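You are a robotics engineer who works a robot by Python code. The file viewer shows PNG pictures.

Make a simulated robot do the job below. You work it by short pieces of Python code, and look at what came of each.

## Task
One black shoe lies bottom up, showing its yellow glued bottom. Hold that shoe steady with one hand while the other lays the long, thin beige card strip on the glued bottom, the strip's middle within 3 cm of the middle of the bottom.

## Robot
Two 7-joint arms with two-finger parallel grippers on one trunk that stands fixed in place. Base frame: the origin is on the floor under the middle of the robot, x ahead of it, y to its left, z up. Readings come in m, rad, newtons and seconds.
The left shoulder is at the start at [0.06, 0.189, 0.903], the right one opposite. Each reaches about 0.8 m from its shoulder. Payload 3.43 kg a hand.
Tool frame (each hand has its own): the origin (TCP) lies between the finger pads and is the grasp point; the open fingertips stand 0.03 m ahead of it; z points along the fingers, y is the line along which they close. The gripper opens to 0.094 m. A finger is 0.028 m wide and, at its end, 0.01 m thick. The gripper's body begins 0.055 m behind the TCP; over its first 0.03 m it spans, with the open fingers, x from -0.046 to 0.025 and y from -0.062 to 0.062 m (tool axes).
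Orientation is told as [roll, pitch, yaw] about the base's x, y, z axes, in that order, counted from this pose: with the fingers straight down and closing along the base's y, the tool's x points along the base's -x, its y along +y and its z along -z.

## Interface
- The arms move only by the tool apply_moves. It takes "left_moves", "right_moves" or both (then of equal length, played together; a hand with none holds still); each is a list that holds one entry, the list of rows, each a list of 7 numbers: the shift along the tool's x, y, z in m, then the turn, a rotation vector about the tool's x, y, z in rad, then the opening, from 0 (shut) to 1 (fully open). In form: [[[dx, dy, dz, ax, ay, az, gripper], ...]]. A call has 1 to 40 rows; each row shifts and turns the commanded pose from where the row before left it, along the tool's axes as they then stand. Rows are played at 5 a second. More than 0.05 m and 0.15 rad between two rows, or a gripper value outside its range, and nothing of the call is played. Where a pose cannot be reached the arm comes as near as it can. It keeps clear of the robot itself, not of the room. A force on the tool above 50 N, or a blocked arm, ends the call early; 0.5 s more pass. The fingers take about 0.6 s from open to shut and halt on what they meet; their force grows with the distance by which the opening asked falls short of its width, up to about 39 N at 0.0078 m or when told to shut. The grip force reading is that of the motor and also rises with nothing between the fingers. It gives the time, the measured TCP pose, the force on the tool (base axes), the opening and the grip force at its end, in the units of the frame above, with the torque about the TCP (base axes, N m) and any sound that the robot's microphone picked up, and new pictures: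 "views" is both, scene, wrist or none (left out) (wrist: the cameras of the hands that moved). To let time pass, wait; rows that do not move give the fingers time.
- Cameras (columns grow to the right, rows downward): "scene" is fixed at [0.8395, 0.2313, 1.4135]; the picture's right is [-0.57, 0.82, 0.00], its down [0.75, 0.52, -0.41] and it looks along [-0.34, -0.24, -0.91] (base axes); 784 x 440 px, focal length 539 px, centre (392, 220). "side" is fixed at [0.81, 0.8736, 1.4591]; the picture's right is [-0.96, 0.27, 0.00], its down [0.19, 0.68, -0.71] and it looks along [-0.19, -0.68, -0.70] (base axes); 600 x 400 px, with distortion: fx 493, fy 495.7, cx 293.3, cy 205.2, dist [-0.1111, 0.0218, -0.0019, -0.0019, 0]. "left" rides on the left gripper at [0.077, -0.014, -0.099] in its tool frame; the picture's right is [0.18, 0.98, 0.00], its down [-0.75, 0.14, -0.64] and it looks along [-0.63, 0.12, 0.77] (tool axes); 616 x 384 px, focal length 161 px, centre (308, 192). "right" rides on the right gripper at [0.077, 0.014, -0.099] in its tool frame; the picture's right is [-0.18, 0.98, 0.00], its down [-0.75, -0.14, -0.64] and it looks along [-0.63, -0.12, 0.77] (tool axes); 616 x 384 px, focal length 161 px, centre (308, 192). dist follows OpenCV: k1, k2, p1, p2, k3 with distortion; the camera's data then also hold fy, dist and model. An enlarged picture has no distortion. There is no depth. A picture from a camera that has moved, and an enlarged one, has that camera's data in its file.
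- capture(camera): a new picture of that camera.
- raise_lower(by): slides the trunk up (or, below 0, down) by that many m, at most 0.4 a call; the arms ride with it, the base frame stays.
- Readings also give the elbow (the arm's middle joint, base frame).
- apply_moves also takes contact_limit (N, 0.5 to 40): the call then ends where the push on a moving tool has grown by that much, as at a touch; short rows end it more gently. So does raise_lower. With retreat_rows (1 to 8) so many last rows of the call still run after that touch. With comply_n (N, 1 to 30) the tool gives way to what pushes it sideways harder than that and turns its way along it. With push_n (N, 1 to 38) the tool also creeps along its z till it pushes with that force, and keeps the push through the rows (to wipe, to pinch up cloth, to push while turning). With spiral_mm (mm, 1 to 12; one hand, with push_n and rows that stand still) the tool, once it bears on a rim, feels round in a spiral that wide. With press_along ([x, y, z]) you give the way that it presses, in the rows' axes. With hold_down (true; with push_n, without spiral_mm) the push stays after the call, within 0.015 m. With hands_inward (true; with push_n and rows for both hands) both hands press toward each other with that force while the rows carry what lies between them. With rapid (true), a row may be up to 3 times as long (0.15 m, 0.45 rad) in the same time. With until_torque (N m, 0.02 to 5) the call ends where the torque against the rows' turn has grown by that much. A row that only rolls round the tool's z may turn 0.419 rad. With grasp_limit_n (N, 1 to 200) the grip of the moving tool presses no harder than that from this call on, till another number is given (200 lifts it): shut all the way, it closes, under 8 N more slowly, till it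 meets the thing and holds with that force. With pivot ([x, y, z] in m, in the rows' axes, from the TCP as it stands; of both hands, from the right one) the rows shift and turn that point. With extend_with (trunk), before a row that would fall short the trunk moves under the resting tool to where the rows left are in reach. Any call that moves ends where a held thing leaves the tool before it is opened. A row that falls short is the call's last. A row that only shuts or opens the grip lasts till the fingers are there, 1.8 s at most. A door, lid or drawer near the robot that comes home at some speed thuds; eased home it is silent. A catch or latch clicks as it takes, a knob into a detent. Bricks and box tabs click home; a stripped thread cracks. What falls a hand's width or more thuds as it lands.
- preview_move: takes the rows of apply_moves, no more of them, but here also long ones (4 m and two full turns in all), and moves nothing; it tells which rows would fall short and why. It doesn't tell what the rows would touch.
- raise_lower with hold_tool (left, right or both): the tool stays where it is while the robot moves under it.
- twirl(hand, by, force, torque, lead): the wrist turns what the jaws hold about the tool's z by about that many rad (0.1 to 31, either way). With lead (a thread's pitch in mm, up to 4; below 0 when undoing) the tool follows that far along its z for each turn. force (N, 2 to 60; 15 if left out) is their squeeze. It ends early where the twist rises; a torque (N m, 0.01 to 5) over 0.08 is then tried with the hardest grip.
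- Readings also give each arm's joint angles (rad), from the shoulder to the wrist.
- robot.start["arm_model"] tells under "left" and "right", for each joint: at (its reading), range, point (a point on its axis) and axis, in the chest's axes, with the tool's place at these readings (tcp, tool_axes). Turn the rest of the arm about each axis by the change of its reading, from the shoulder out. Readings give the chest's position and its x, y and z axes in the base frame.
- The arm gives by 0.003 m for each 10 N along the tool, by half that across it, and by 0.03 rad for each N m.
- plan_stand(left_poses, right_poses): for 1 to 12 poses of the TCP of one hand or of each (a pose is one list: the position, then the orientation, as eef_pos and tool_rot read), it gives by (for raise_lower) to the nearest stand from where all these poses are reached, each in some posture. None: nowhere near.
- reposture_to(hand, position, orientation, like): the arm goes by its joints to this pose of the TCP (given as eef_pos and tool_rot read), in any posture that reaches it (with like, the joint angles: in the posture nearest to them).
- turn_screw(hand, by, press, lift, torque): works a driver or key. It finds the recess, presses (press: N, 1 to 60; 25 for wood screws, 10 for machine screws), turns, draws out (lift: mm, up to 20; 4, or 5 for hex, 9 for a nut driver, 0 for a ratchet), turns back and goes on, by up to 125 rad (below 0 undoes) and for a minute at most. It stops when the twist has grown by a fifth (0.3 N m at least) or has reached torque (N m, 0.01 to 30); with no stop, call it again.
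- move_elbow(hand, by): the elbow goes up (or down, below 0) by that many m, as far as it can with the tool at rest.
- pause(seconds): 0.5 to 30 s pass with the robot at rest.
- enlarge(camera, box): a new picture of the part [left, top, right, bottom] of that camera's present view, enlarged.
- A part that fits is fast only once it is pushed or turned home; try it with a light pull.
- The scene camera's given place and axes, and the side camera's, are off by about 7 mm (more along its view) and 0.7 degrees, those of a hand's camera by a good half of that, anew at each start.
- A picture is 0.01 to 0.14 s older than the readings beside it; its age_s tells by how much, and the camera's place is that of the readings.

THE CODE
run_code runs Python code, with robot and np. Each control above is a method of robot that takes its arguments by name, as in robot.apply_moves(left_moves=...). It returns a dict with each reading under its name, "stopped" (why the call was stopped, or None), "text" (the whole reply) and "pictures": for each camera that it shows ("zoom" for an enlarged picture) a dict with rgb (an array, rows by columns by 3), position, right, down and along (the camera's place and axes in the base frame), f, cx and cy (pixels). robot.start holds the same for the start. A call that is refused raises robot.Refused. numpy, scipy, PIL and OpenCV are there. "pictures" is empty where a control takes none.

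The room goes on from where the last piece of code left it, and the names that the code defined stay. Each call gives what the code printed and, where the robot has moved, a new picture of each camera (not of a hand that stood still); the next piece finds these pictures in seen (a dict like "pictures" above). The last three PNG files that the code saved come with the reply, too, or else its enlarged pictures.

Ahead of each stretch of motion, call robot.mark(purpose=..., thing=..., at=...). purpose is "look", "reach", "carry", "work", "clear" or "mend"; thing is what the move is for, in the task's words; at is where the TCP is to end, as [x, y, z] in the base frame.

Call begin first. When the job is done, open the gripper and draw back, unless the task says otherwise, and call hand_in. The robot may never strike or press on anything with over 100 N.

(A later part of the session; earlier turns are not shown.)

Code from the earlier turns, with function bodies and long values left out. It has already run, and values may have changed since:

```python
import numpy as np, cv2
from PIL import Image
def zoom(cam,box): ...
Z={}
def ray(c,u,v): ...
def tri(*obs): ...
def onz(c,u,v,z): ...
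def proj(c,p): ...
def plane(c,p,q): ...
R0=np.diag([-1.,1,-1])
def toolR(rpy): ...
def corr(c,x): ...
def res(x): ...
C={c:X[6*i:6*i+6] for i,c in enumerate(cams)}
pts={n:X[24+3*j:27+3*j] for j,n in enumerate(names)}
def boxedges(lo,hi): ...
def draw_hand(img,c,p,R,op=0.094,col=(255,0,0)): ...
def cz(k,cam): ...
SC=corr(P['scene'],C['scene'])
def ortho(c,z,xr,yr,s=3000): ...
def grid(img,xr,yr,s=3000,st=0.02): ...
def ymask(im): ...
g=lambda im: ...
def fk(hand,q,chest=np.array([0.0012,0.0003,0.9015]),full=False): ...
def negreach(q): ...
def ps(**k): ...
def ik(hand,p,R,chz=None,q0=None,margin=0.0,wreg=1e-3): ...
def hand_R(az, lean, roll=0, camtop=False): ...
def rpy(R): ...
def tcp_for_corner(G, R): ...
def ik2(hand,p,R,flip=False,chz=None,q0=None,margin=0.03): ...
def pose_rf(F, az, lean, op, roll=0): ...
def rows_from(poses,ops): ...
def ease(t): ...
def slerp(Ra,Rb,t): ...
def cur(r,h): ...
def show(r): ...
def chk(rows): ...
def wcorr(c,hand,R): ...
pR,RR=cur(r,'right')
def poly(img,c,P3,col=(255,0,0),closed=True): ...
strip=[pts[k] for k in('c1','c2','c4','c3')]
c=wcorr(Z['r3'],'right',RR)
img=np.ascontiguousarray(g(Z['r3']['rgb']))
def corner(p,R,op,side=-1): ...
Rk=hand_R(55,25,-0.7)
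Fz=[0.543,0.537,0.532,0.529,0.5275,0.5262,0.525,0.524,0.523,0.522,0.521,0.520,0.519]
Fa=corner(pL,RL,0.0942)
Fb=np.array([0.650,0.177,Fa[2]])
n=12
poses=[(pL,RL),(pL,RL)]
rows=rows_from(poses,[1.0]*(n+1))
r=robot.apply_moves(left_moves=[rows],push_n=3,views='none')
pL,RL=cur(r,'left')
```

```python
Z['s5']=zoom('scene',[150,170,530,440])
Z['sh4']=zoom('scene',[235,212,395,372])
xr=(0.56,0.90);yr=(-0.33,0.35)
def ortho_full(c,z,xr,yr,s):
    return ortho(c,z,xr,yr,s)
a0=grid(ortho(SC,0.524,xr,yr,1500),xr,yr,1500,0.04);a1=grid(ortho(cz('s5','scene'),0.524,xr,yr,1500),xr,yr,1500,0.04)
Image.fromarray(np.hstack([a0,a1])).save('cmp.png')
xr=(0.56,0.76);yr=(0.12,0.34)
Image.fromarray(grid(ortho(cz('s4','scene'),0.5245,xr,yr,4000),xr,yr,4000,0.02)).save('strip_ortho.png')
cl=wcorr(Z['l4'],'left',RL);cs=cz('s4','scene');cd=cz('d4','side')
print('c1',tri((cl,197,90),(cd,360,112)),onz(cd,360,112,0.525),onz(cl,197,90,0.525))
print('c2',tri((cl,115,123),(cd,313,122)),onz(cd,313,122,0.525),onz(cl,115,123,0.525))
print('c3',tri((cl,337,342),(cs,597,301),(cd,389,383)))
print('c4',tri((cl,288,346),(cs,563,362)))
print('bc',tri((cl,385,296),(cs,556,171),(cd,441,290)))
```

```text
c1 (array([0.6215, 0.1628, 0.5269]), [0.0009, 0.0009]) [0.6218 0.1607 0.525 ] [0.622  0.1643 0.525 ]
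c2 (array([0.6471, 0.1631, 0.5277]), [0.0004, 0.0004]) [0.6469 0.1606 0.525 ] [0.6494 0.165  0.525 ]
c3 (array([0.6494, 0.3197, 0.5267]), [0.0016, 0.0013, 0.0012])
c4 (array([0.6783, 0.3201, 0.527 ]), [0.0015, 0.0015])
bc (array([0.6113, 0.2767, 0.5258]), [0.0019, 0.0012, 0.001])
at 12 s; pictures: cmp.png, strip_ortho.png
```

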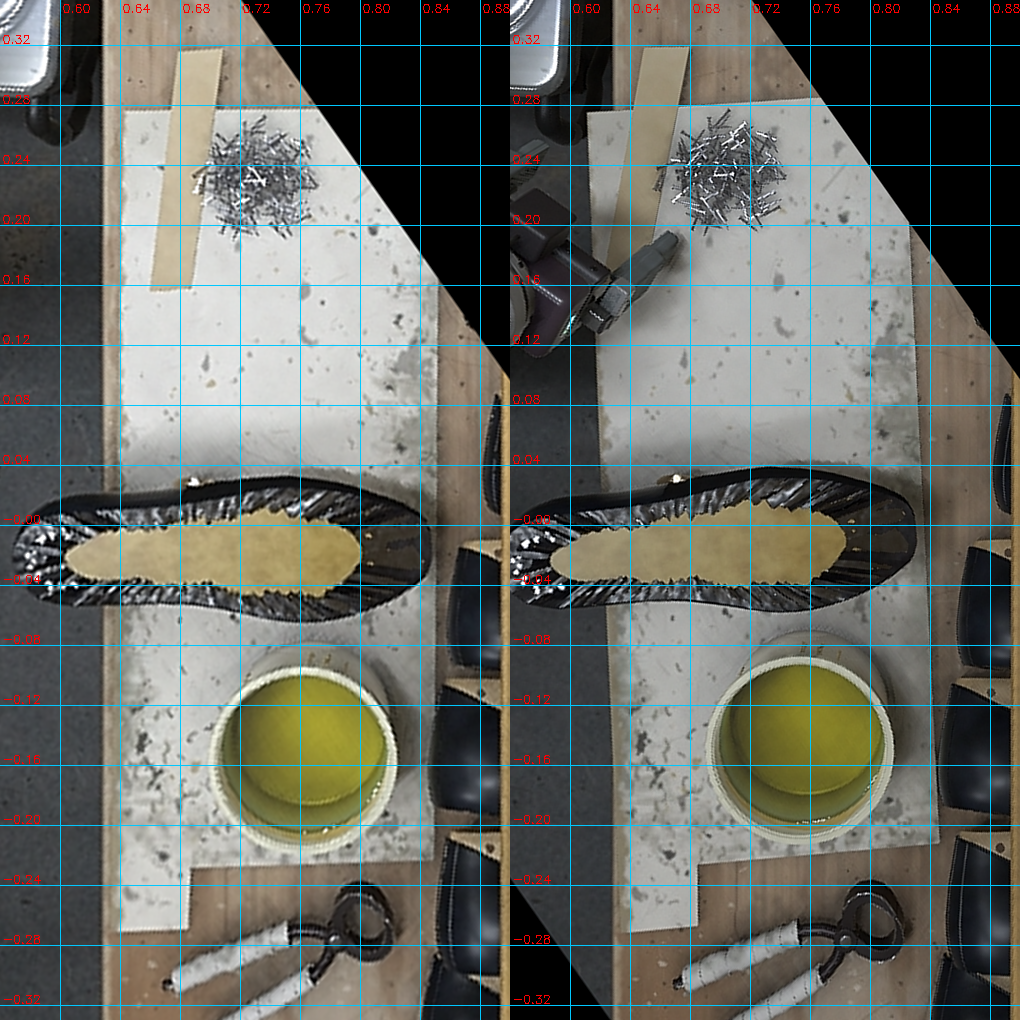

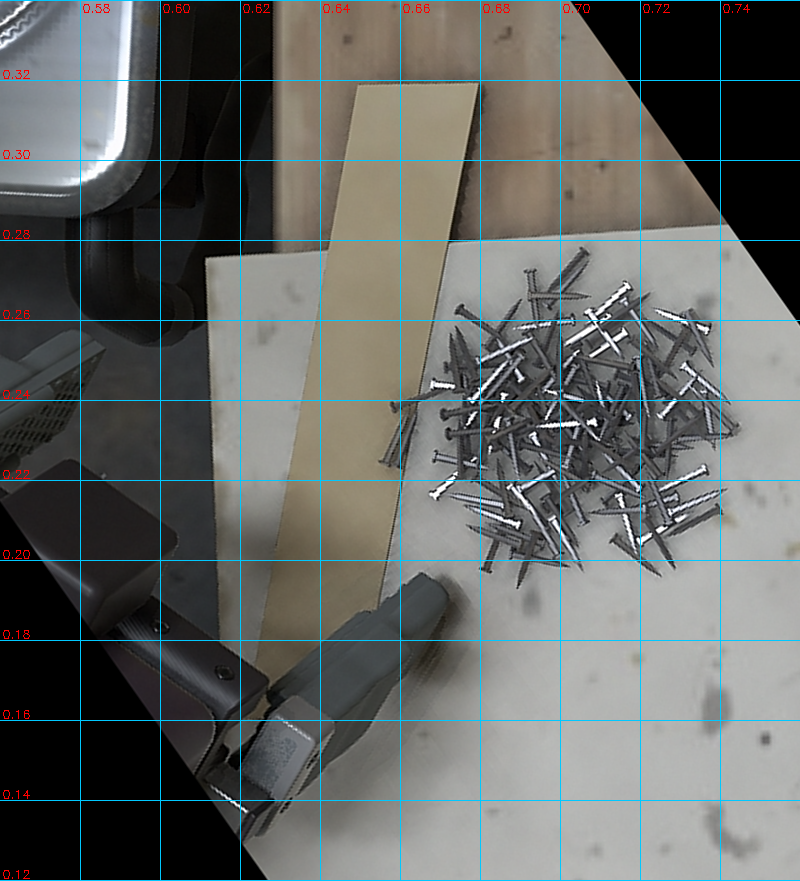

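```python
robot.mark(purpose='mend',thing='long beige card strip: ease the press so the board stays put',at=[float(v) for v in pL+[0,0,0.0005]])
d=RL.T@np.array([0.0003,0,0.0016])
rows=[[float(d[0]),float(d[1]),float(d[2]),0,0,0,1.0]]+[[0,0,0,0,0,0,1.0]]*3
r=robot.apply_moves(left_moves=[rows],views='none');print('\n'.join(l for l in r['text'].split('\n') if not l.startswith('right')))
pL,RL=cur(r,'left');print(corner(pL,RL,0.0942),corner(pL,RL,0.0942,1))
```

```text
t: 13.0
left_eef_pos: [0.6123, 0.2046, 0.5556]
left_tool_rot: [-0.019, -0.433, 0.967]
left_wrist_force: [1.0, 0.1, 2.1]
left_mean force: [0.84, -0.34, 2.69]
left_ft_torque: [-0.03, -0.15, 0.05]
left_opening: 0.0942
left_finger_force: 0.2
left_joint angles: [-0.105, 0.923, 0.387, 1.061, -0.648, 0.639, 1.571]
left_elbow: [0.3469, 0.1567, 0.9107]
left joints allow a turn about the tool's z of: [4.538, -1.571]
trunk travel left (down, up): [-0.383, 0.607]
chest position: [0.0024, -0.0005, 0.8104]
chest axes: [[1.0, 0.0, -0.0018], [0.0, 1.0, -0.0002], [0.0018, 0.0002, 1.0]]
[0.6515 0.1775 0.5235] [0.5744 0.2316 0.5219]
at 13 s; pictures: scene, side
```

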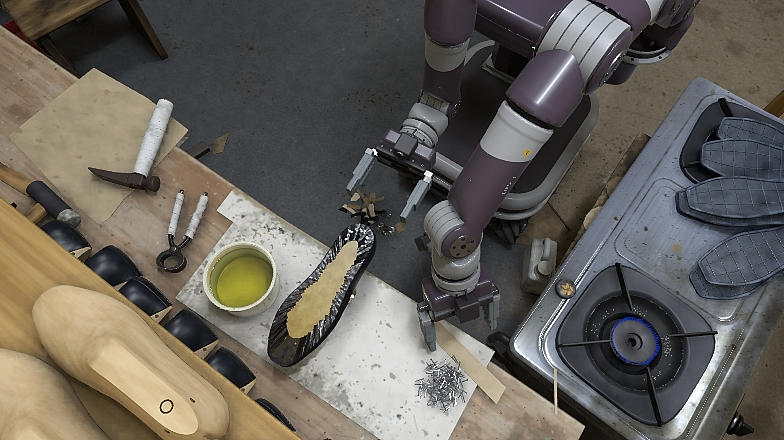

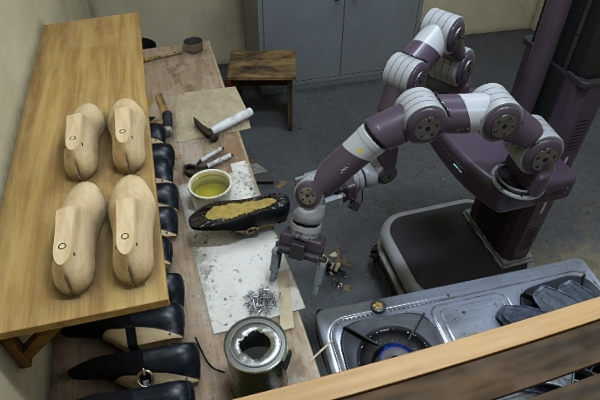

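```python
Rc=toolR([-0.011,-0.432,0.963])
Fa=corner(pL,RL,0.0942)
n=12;ops=[0.0942];Fs=[Fa+[0,0,0.0006]]
for i in range(1,n+1):
    t=i/n
    ops.append(0.0942-0.050*t)
    Fs.append(Fa+np.array([-0.0525*t,0.0185*(0.55*t+0.45*t*t),0.0006]))
p0=Fa-Rc@np.array([0.0135,-0.0471,0.03])
poses=[(p0,Rc)]+[(F-Rc@np.array([0.0135,-o/2,0.03]),Rc) for F,o in zip(Fs,ops)]
rows=rows_from(poses,[min(1,o/0.0942) for o in ops]);chk(rows)
robot.mark(purpose='work',thing='long beige card strip: slide its end over the edge to pinch it',at=[float(v) for v in poses[-1][0]])
def showh(r,h): print('\n'.join(l for l in r['text'].split('\n') if not l.startswith('right' if h=='left' else 'left')))
r=robot.apply_moves(left_moves=[rows],contact_limit=2.5,views='none');showh(r,'left')
pL,RL=cur(r,'left');op=r['left_opening'];print(corner(pL,RL,op),corner(pL,RL,op,1))
Z['l4']=zoom('left',[220,90,400,220]);Z['s4']=zoom('scene',[385,285,535,425]);Z['d4']=zoom('side',[235,245,335,335])
```

```text
13 max step 0.002844612093220196 0.0
t: 14.6
left_eef_pos: [0.6112, 0.2054, 0.556]
left_tool_rot: [-0.015, -0.433, 0.967]
left_wrist_force: [-0.8, 1.8, 2.0]
left_ft_torque: [0.01, -0.06, 0.02]
left_opening: 0.0861
left_finger_force: 0.0
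left_joint angles: [-0.106, 0.92, 0.389, 1.063, -0.649, 0.642, 1.573]
left_elbow: [0.3469, 0.1567, 0.9107]
left joints allow a turn about the tool's z of: [4.538, -1.571]
trunk travel left (down, up): [-0.382, 0.608]
chest position: [0.0024, -0.0004, 0.8104]
chest axes: [[1.0, 0.0001, -0.0017], [-0.0001, 1.0, -0.0003], [0.0017, 0.0003, 1.0]]
stopped in row 3 (left hand): the force on the tool changed by as much as was asked; the commanded pose now lies on the row's line, as far along as the tool got
[0.647  0.1808 0.5237] [0.5765 0.2301 0.5225]
at 15 s; pictures: scene, left, side, 074_zoom.png, 075_zoom.png, 076_zoom.png
```

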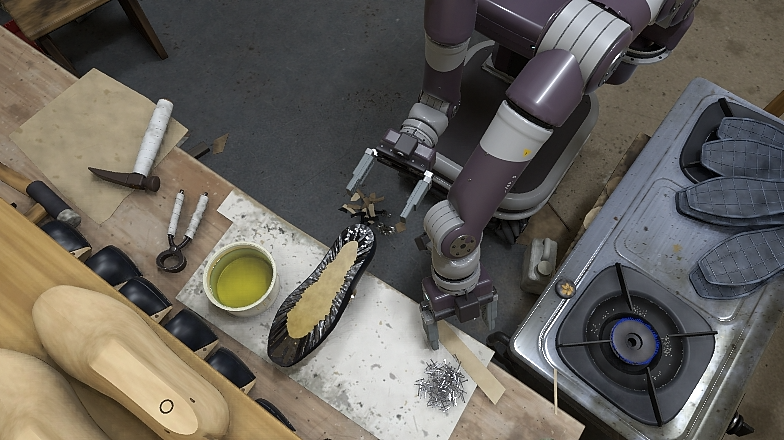

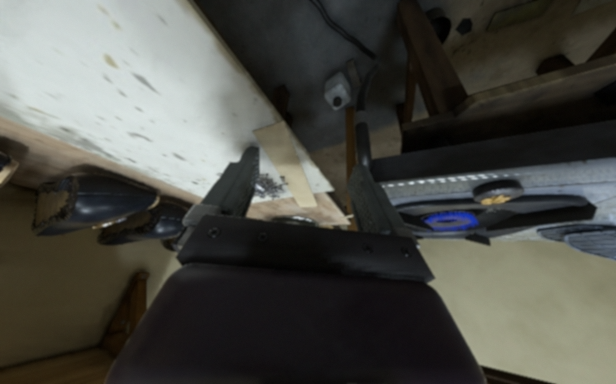

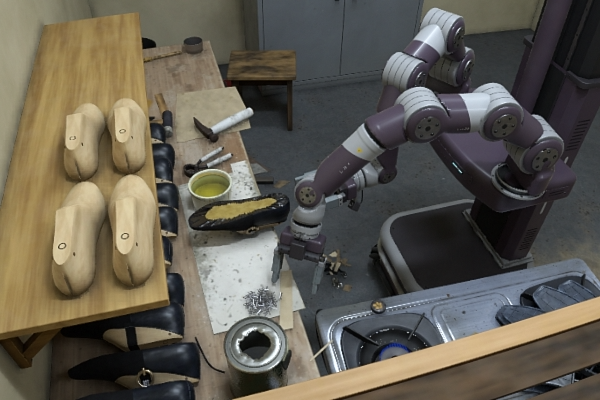

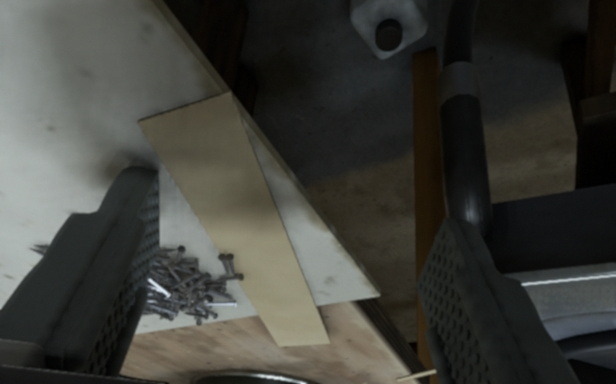

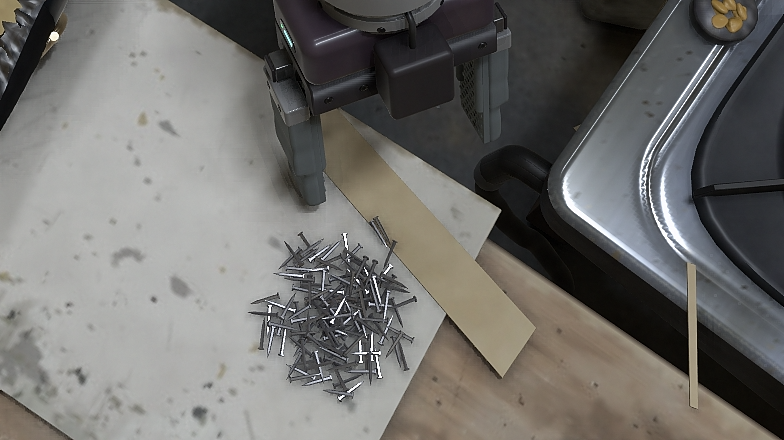

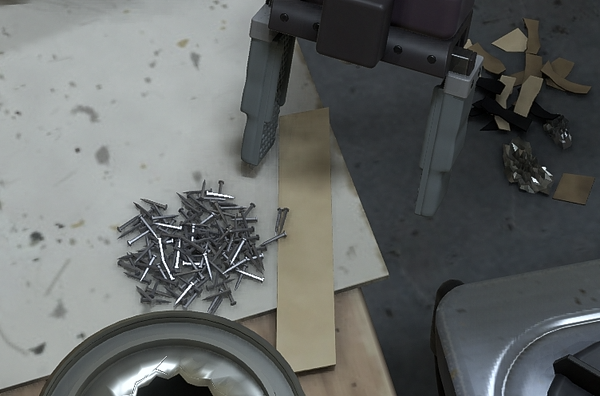

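```python
cl=wcorr(Z['l4'],'left',RL);cs=cz('s4','scene');cd=cz('d4','side')
print('c1',tri((cl,231,91),(cd,328,107)),onz(cd,328,107,0.525))
print('c2',tri((cl,138,121),(cd,279,117)),onz(cd,279,117,0.525))
print('c3',tri((cl,330,343),(cs,536,328),(cd,336,365)),onz(cs,536,328,0.525))
print('c4',tri((cl,279,347),(cs,502,377)),onz(cs,502,377,0.525))
print('bc',tri((cl,380,296),(cs,501,210),(cd,389,274)),onz(cs,501,210,0.524))
xr=(0.56,0.76);yr=(0.12,0.34)
Image.fromarray(grid(ortho(cs,0.5245,xr,yr,4000),xr,yr,4000,0.02)).save('strip_ortho.png')
Z['l5']=zoom('left',[235,120,295,180])
Image.fromarray(g(Z['l5']['rgb'])).save('l5.png')
```

```text
c1 (array([0.6128, 0.1656, 0.5261]), [0.0015, 0.0015]) [0.6138 0.1638 0.525 ]
c2 (array([0.6408, 0.165 , 0.5257]), [0.0013, 0.0013]) [0.6415 0.1634 0.525 ]
c3 (array([0.6519, 0.3211, 0.5262]), [0.0018, 0.0012, 0.0009]) [0.6524 0.3202 0.525 ]
c4 (array([0.6813, 0.319 , 0.527 ]), [0.0017, 0.0017]) [0.6823 0.3183 0.525 ]
bc (array([0.6113, 0.2767, 0.5254]), [0.002, 0.0013, 0.0009]) [0.6119 0.2759 0.524 ]
at 15 s; pictures: strip_ortho.png, l5.png
```

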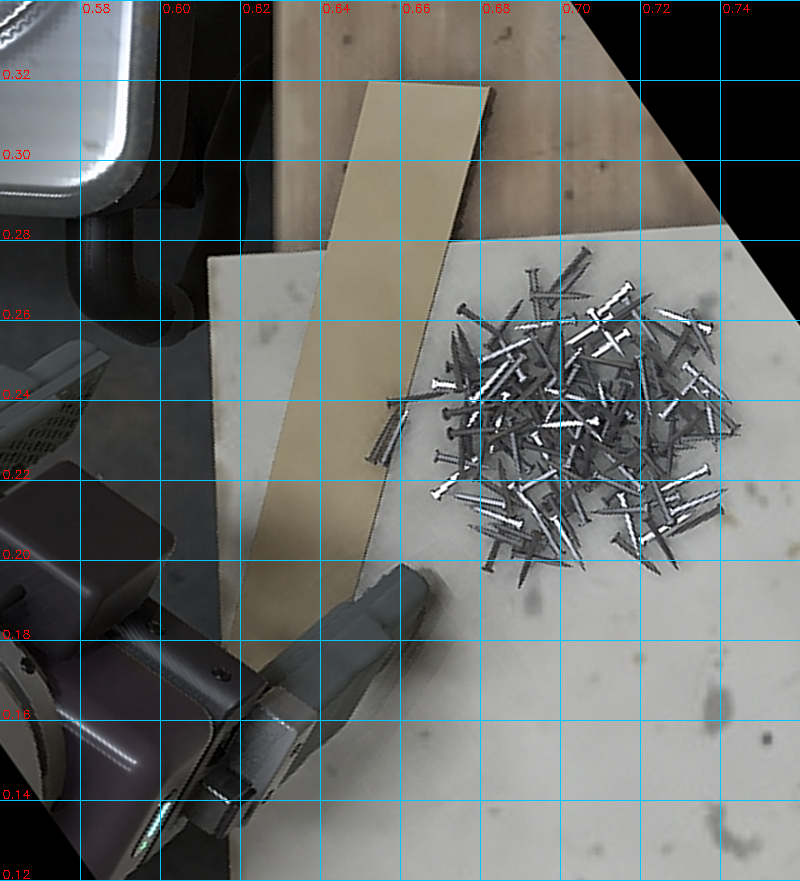

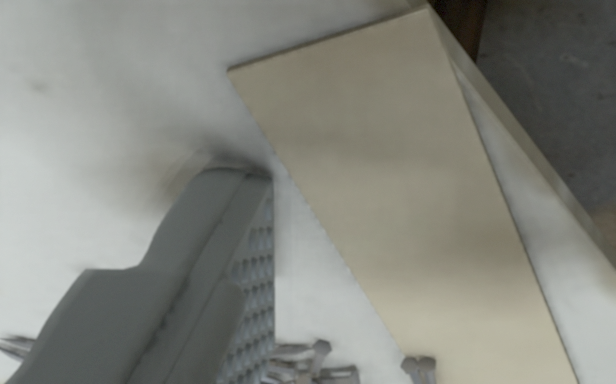

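```python
Z['n1']=zoom('scene',[430,345,490,390]);Z['n2']=zoom('left',[255,160,315,205]);Z['n3']=zoom('side',[255,275,300,310])
xr=(0.63,0.73);yr=(0.20,0.27)
Image.fromarray(np.hstack([grid(ortho(cz('a','scene'),0.526,xr,yr,7000),xr,yr,7000,0.02),grid(ortho(cz('n1','scene'),0.526,xr,yr,7000),xr,yr,7000,0.02)])).save('nails.png')
Image.fromarray(g(Z['n2']['rgb'])).save('n2.png');Image.fromarray(Z['n3']['rgb']).save('n3.png')
```

```text
at 15 s; pictures: nails.png, n2.png, n3.png
```

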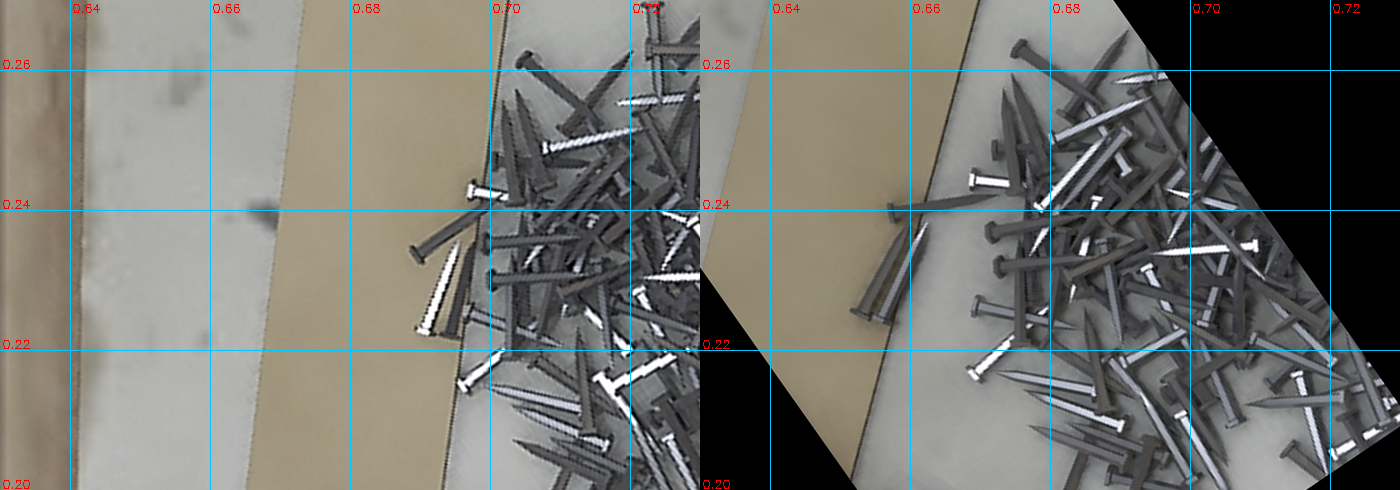

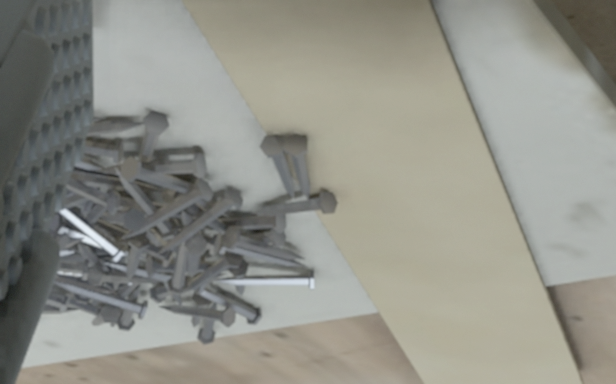

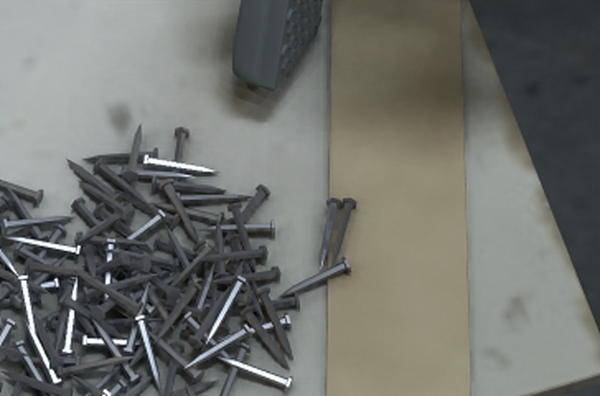

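```python
Fa=corner(pL,RL,op);o0=op
n=11;ops=[];Fs=[]
for i in range(1,n+1):
    t=i/n
    ops.append(o0-(o0-0.045)*t)
    Fs.append(Fa+np.array([-0.048*t,0.014*(0.6*t+0.4*t*t),0.0005]))
p0=Fa-Rc@np.array([0.0135,-o0/2,0.03])
poses=[(p0,Rc)]+[(F-Rc@np.array([0.0135,-o/2,0.03]),Rc) for F,o in zip(Fs,ops)]
rows=rows_from(poses,[min(1,o/0.0942) for o in ops]);chk(rows)
robot.mark(purpose='work',thing='long beige card strip: slide its end over the edge to pinch it',at=[float(v) for v in poses[-1][0]])
r=robot.apply_moves(left_moves=[rows],contact_limit=4.5,views='none');showh(r,'left')
pL,RL=cur(r,'left');op=r['left_opening'];print(corner(pL,RL,op),corner(pL,RL,op,1))
Z['l4']=zoom('left',[220,90,400,220]);Z['s4']=zoom('scene',[385,285,535,425]);Z['d4']=zoom('side',[235,245,335,335])
```

```text
11 max step 0.002911291679853752 0.0
t: 17.3
left_eef_pos: [0.5808, 0.2077, 0.5557]
left_tool_rot: [-0.012, -0.434, 0.965]
left_wrist_force: [-0.1, -0.4, -0.3]
left_ft_torque: [-0.03, -0.01, 0.0]
left_opening: 0.0447
left_finger_force: 0.1
left_joint angles: [-0.108, 0.792, 0.492, 1.185, -0.74, 0.569, 1.682]
left_elbow: [0.3348, 0.1565, 0.9356]
left joints allow a turn about the tool's z of: [4.712, -1.396]
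trunk travel left (down, up): [-0.382, 0.608]
chest position: [0.0025, -0.0004, 0.8104]
chest axes: [[1.0, 0.0, -0.0019], [0.0, 1.0, -0.0003], [0.0019, 0.0003, 1.0]]
[0.5996 0.195  0.523 ] [0.563  0.2206 0.5226]
at 18 s; pictures: scene, left, side, 083_zoom.png, 084_zoom.png, 085_zoom.png
```

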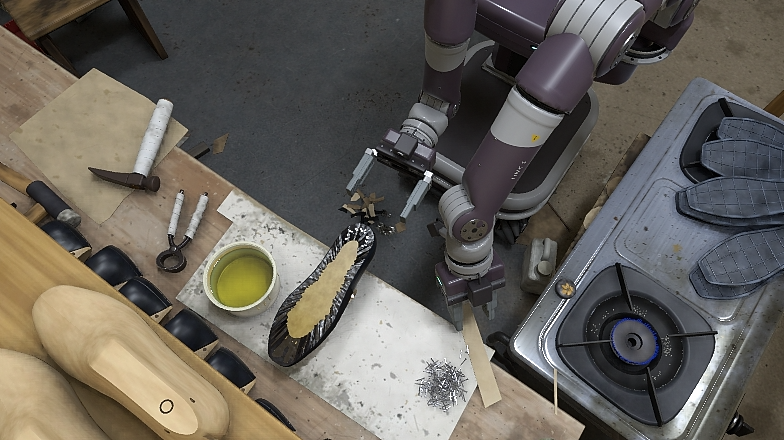

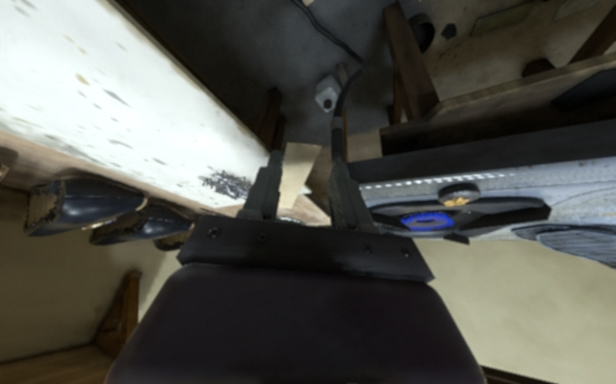

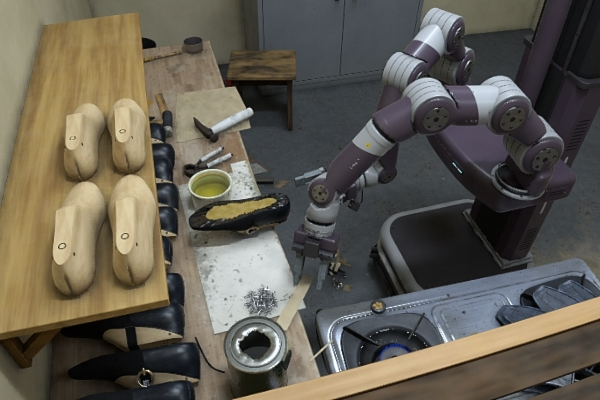

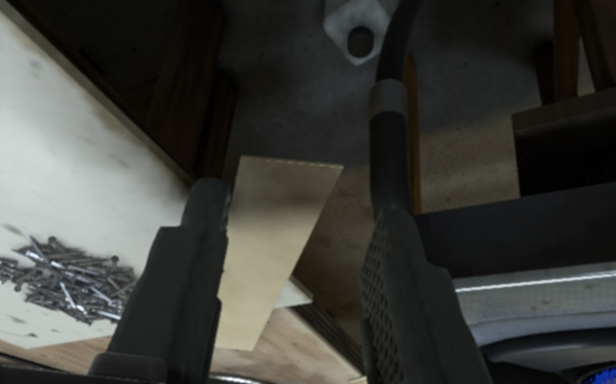

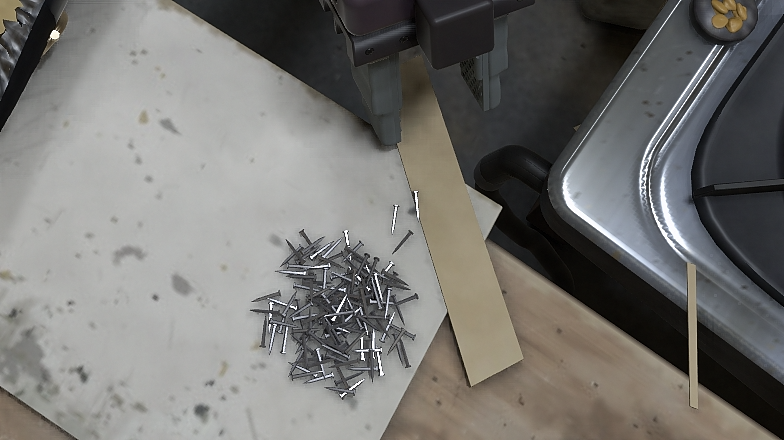

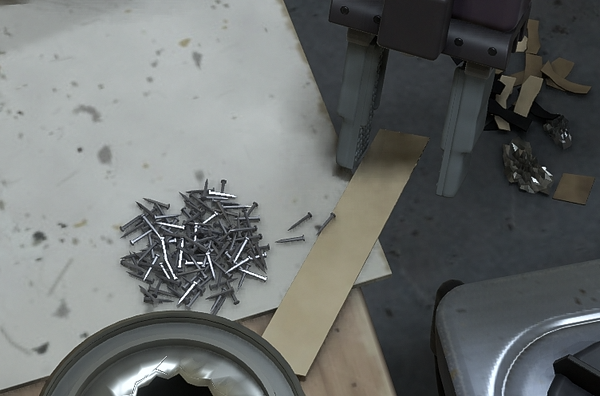

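```python
cl=wcorr(Z['l4'],'left',RL);cs=cz('s4','scene');cd=cz('d4','side')
k1=tri((cl,344,166),(cd,431,137));k2=tri((cl,240,155),(cd,380,128));print('c1',k1,onz(cd,431,137,0.525),onz(cl,344,166,0.525))
print('c2',k2,onz(cd,380,128,0.525),onz(cl,240,155,0.525))
print('c3',tri((cl,252,349),(cs,523,359),(cd,305,376)),onz(cs,523,359,0.525))
print('c4',onz(cs,471,386,0.525))
print('bc',tri((cl,313,301),(cs,503,207),(cd,392,273)),onz(cs,503,207,0.524))
xr=(0.56,0.76);yr=(0.14,0.33)
im=grid(ortho(cs,0.5245,xr,yr,4000),xr,yr,4000,0.02)
im2=grid(ortho(cd,0.5245,xr,yr,4000),xr,yr,4000,0.02)
for I in (im,im2):
  for s in(-1,1):
    Q=[pL+RL@np.array([x,s*y,0.03]) for x,y in[(0.014,op/2),(0.014,op/2+.01),(-0.014,op/2+.01),(-0.014,op/2)]]
    a=np.array([[(q[0]-xr[0])*4000,(yr[1]-q[1])*4000] for q in Q]);cv2.polylines(I,[a.astype(np.int32)],True,(0,255,0),1)
Image.fromarray(np.hstack([im,im2])).save('strip_ortho.png')
Z['n3']=zoom('side',[270,262,320,300]);Image.fromarray(g(Z['n3']['rgb'])).save('n3.png')
```

```text
c1 (array([0.565 , 0.2008, 0.5278]), [0.0011, 0.0011]) [0.5653 0.1983 0.525 ] [0.5651 0.204  0.525 ]
c2 (array([0.5899, 0.1877, 0.5273]), [0.0012, 0.0012]) [0.5903 0.1852 0.525 ] [0.5904 0.1901 0.525 ]
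c3 (array([0.6683, 0.3234, 0.5263]), [0.0021, 0.0014, 0.0008]) [0.6689 0.3224 0.525 ]
c4 [0.6948 0.3079 0.525 ]
bc (array([0.6096, 0.2769, 0.5257]), [0.0022, 0.0013, 0.0011]) [0.61   0.2759 0.524 ]
at 18 s; pictures: strip_ortho.png, n3.png
```

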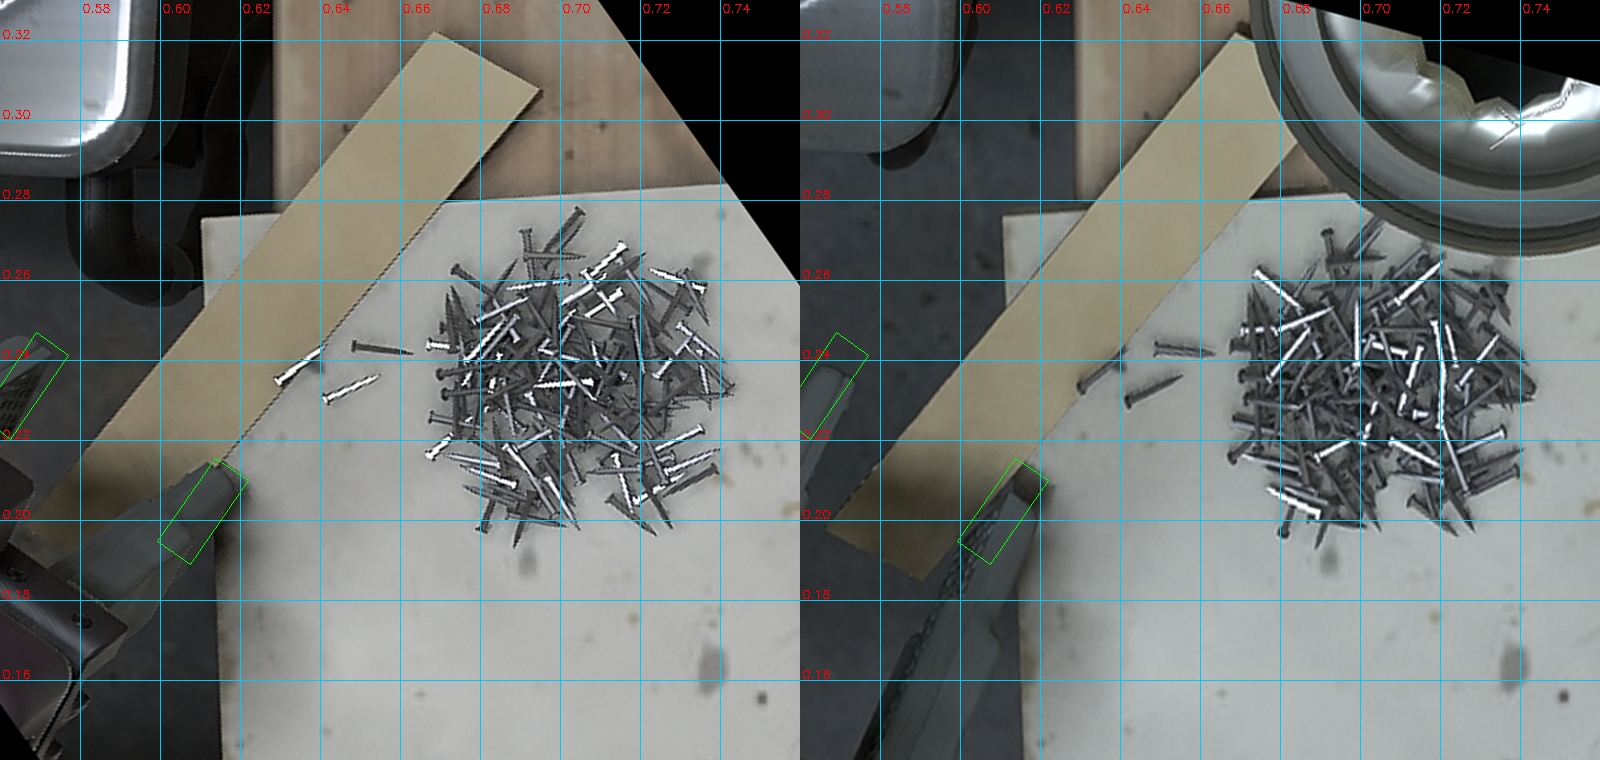

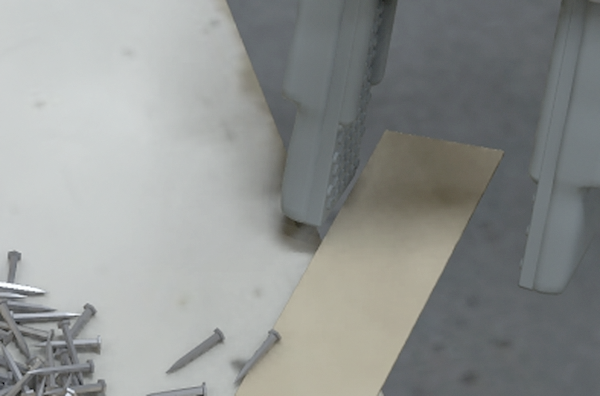

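```python
Fa=corner(pL,RL,op);Rg=hand_R(47,25,0)
a47=np.array([np.cos(np.radians(49)),np.sin(np.radians(49)),0])
poses=[(pL,RL)]
for w,dz in[(0.35,0),(0.75,-0.0007),(1,-0.002),(1,-0.0035),(1,-0.0046)]:
    R=slerp(RL,Rg,w);F=Fa-0.004*a47*w+[0,0,dz]
    poses.append((F-R@np.array([0.0135,-op/2,0.03]),R))
o_=0.045/0.0942
rows=rows_from(poses,[o_]*5)+[[0,0,0,0,0,0,0.0]]*2;chk(rows)
robot.mark(purpose='reach',thing='long beige card strip',at=[float(v) for v in poses[-1][0]])
r=robot.apply_moves(left_moves=[rows],grasp_limit_n=8,views='none');showh(r,'left')
pL,RL=cur(r,'left');op=r['left_opening'];print(corner(pL,RL,op),corner(pL,RL,op,1))
Z['l4']=zoom('left',[240,110,380,220]);Z['s4']=zoom('scene',[385,285,535,425]);Z['d4']=zoom('side',[265,258,335,335])
```

```text
7 max step 0.0015000000000000573 0.05603140504354301
t: 20.3
left_eef_pos: [0.5794, 0.2059, 0.5522]
left_tool_rot: [-0.001, -0.437, 0.822]
left_wrist_force: [0.2, -0.1, -0.3]
left_mean force: [0.41, 0.04, 0.06]
left_ft_torque: [0.02, -0.01, 0.02]
left_opening: 0.0268
left_finger_force: 9.2
left_joint angles: [-0.099, 0.773, 0.513, 1.215, -0.787, 0.494, 1.599]
left_elbow: [0.3299, 0.1629, 0.9348]
left joints allow a turn about the tool's z of: [4.712, -1.571]
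trunk travel left (down, up): [-0.382, 0.608]
chest position: [0.0025, -0.0004, 0.8104]
chest axes: [[1.0, 0.0, -0.0019], [0.0, 1.0, -0.0003], [0.0019, 0.0003, 1.0]]
[0.5896 0.1971 0.5193] [0.5699 0.2153 0.5193]
at 20 s; pictures: scene, left, side, 089_zoom.png, 090_zoom.png, 091_zoom.png
```

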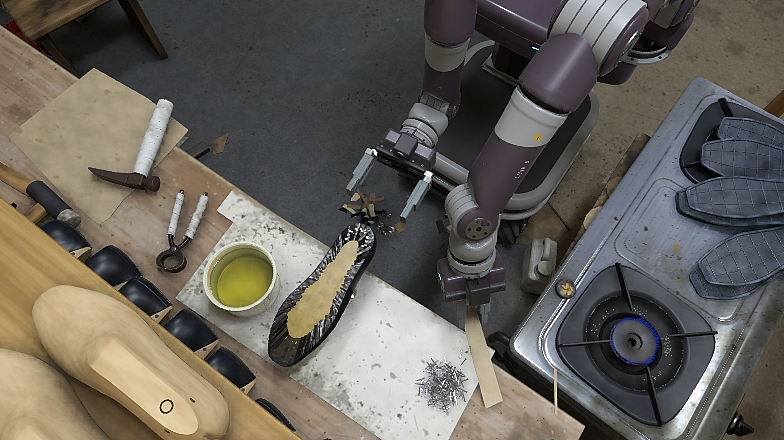

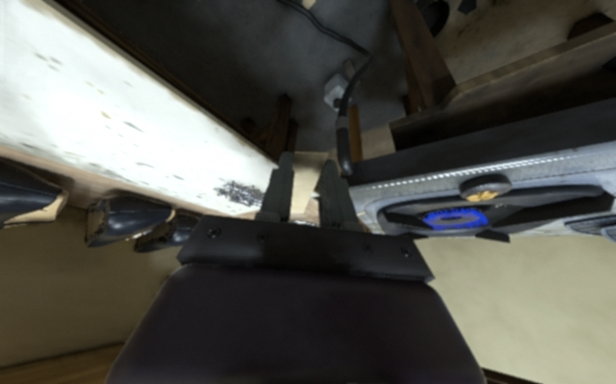

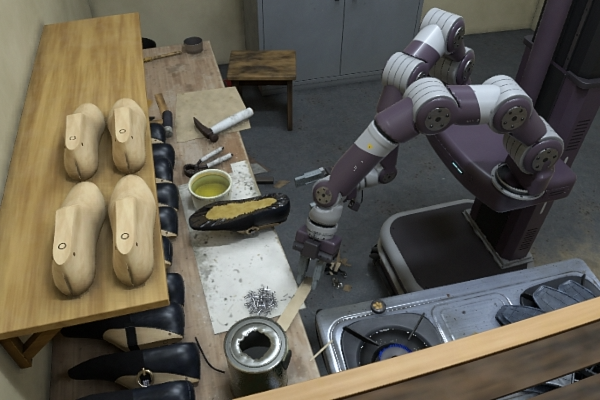

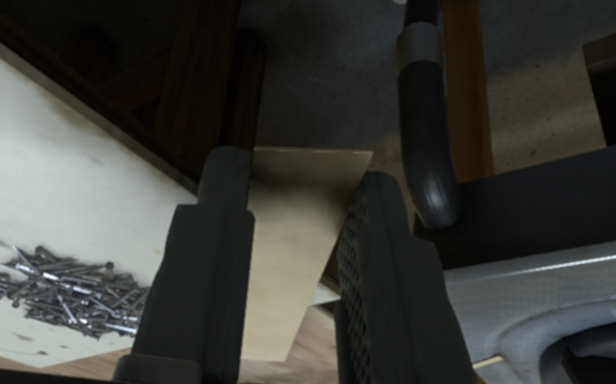

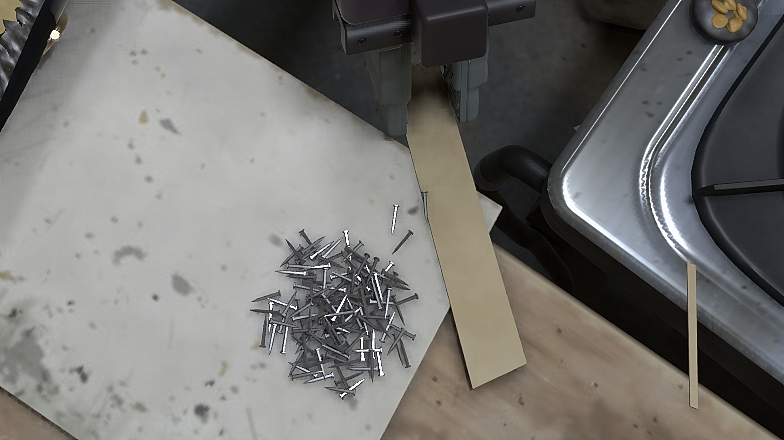

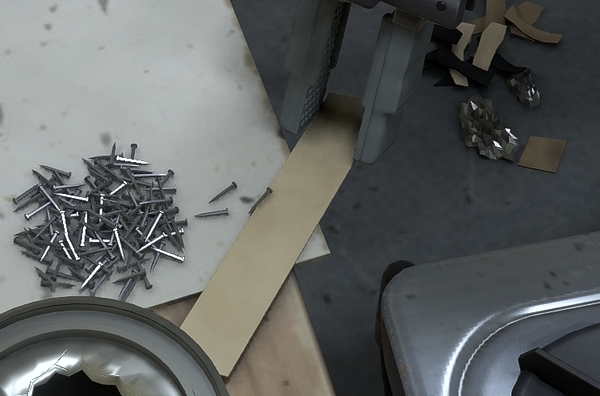

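```python
n=12;poses=[(pL,RL)]
for i in range(1,n+1):
    t=i/n;s=0.5*t+0.5*ease(t)
    poses.append((pL+np.array([0.039*s,0,0.0019*min(1,i/2)]),RL))
rows=rows_from(poses,[0.0]*n);chk(rows)
robot.mark(purpose='mend',thing='white board under the shoe: push it back to its place',at=[float(v) for v in poses[-1][0]])
r=robot.apply_moves(left_moves=[rows],contact_limit=12,views='none');showh(r,'left')
pL,RL=cur(r,'left');op=r['left_opening'];print(corner(pL,RL,op),corner(pL,RL,op,1))
Z['l4']=zoom('left',[240,110,380,220]);Z['s4']=zoom('scene',[385,295,535,435]);Z['d4']=zoom('side',[230,258,320,335])
```

```text
12 max step 0.004039930555555626 0.0
t: 23.1
left_eef_pos: [0.6177, 0.207, 0.5538]
left_tool_rot: [0.001, -0.435, 0.821]
left_wrist_force: [-2.7, 0.8, 2.6]
left_ft_torque: [-0.03, 0.0, -0.03]
left_opening: 0.0267
left_finger_force: 10.0
left_joint angles: [-0.093, 0.925, 0.382, 1.073, -0.651, 0.583, 1.433]
left_elbow: [0.3478, 0.1615, 0.9136]
left joints allow a turn about the tool's z of: [4.363, -1.571]
trunk travel left (down, up): [-0.382, 0.608]
chest position: [0.0022, -0.0004, 0.8104]
chest axes: [[1.0, 0.0, -0.0014], [0.0, 1.0, -0.0002], [0.0014, 0.0002, 1.0]]
[0.6277 0.1982 0.5209] [0.6082 0.2164 0.5209]
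at 23 s; pictures: scene, left, side, 094_zoom.png, 095_zoom.png, 096_zoom.png
```

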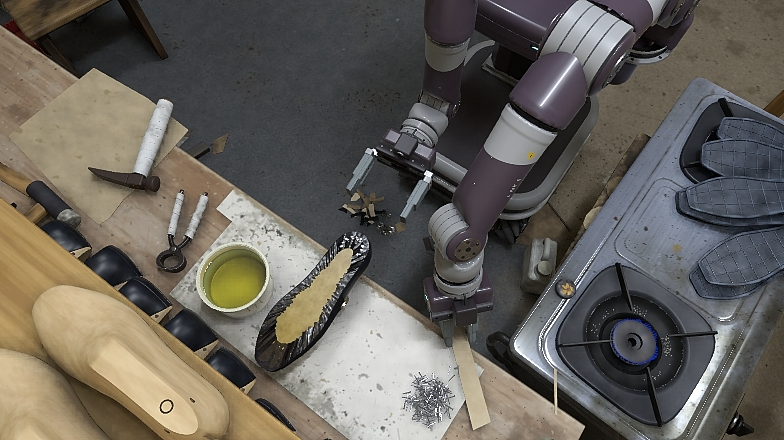

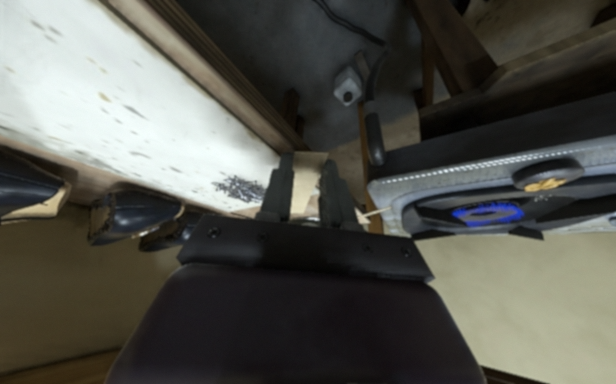

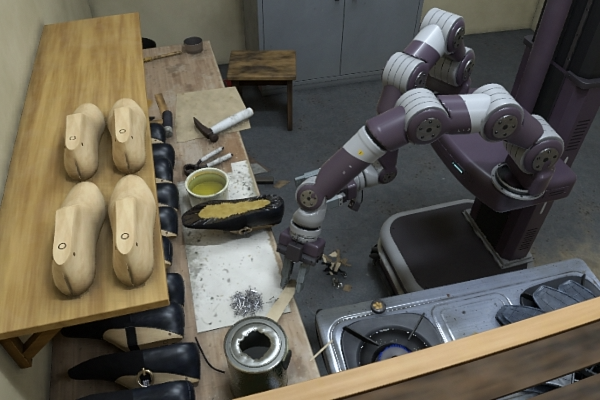

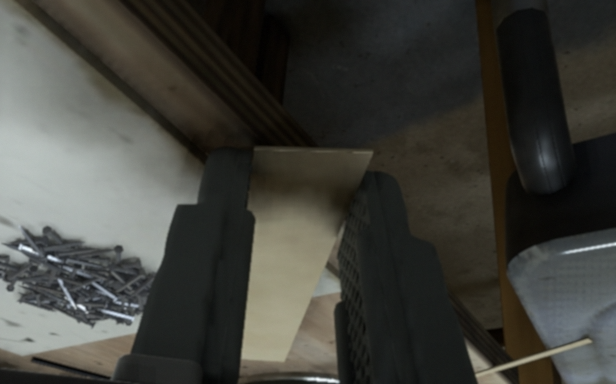

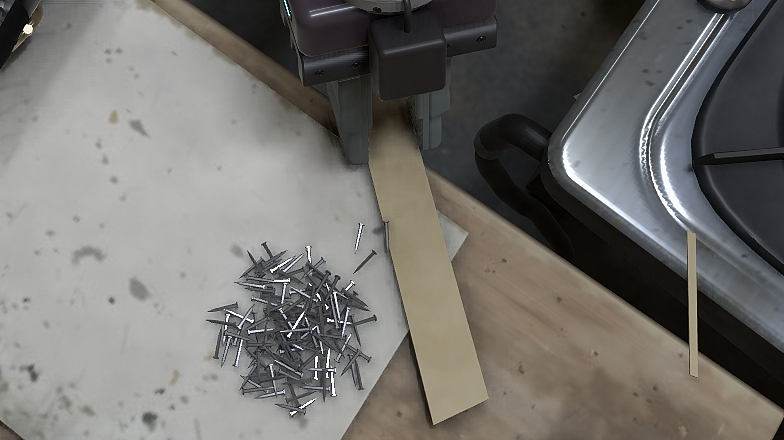

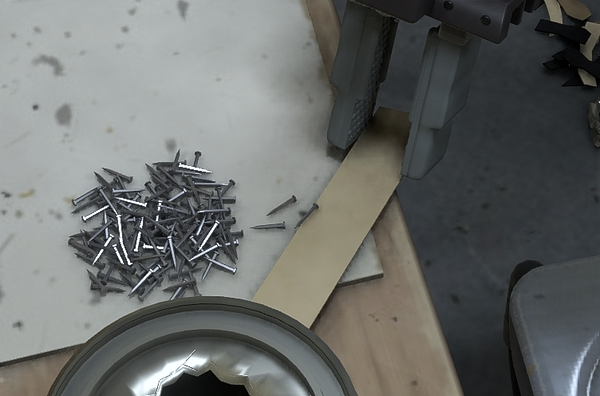

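```python
cl=wcorr(Z['l4'],'left',RL);cs=cz('s4','scene');cd=cz('d4','side')
zt=0.5265
print('bc',onz(cs,468,234,0.524),'orig',onz(cz('a','scene'),483,189,0.524))
c3=onz(cs,488,400,zt);c4=onz(cs,433,425,zt);print(c3,c4,tri((cl,285,361),(cs,488,400)))
c1=onz(cl,373,151,zt);c2=onz(cl,253,147,zt);print(c1,c2)
print('len',np.linalg.norm((c3+c4-c1-c2)/2))
S_tool=[RL.T@(c-pL) for c in(c1,c2,c4,c3)];print(S_tool)
print('nailC',onz(cs,388,236,zt),'A',onz(cs,364,262,0.525),'B',onz(cs,359,237,0.525))
Z['sh1']=zoom('scene',[235,222,395,382]);Z['sh2']=zoom('side',[175,180,295,250])
xr=(0.57,0.88);yr=(-0.06,0.07)
Image.fromarray(np.vstack([grid(g(ortho(cz('sh1','scene'),0.603,xr,yr)),xr,yr),grid(g(ortho(cz('sh2','side'),0.603,xr,yr)),xr,yr)])).save('ortho.png')
Gc=pL+RL@np.array([0.0135,0,0.03]);print('grip corner',Gc)
qL=np.array(r['left_joint angles'])
for az in (47,35,25,20,15):
    best=0
    for roll in range(0,55,3):
        R=hand_R(az,27,roll);p=Gc+[0,0,0.022]-R@np.array([0.0135,0,0.03])
        x,ep,er=ik2('left',p,R,chz=0.8104,q0=qL,margin=0.04)
        if ep<3e-4 and er<3e-3: best=(roll,np.round(x,2))
        else: break
    print(az,best)
```

```text
bc [0.6456 0.2765 0.524 ] orig [0.6422 0.2772 0.524 ]
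[0.7083 0.3255 0.5265] [0.7335 0.3096 0.5265] (array([0.7084, 0.3255, 0.5315]), [0.0008, 0.0008])
[0.6029 0.2117 0.5265] [0.6277 0.1967 0.5265]
len 0.15489462465817075
[array([0.0175, 0.0141, 0.022 ]), array([ 0.0122, -0.0144,  0.0244]), array([-0.1281, -0.0149,  0.0896]), array([-0.1231,  0.0144,  0.0873])]
nailC [0.6705 0.2437 0.5265] A [0.688  0.2407 0.525 ] B [0.6791 0.232  0.525 ]
grip corner [0.618  0.2073 0.5209]
47 (12, array([-0.15,  1.05,  0.26,  0.94, -0.66,  0.89,  1.35]))
35 (21, array([-0.19,  1.13,  0.14,  1.  , -0.76,  0.92,  1.2 ]))
25 (27, array([-0.21,  1.06,  0.28,  0.96, -0.86,  0.9 ,  1.11]))
20 (33, array([-0.24,  1.19,  0.03,  1.13, -0.97,  0.92,  1.12]))
15 (36, array([-0.25,  1.06,  0.31,  0.99, -1.03,  0.91,  1.08]))
at 23 s; pictures: ortho.png
```

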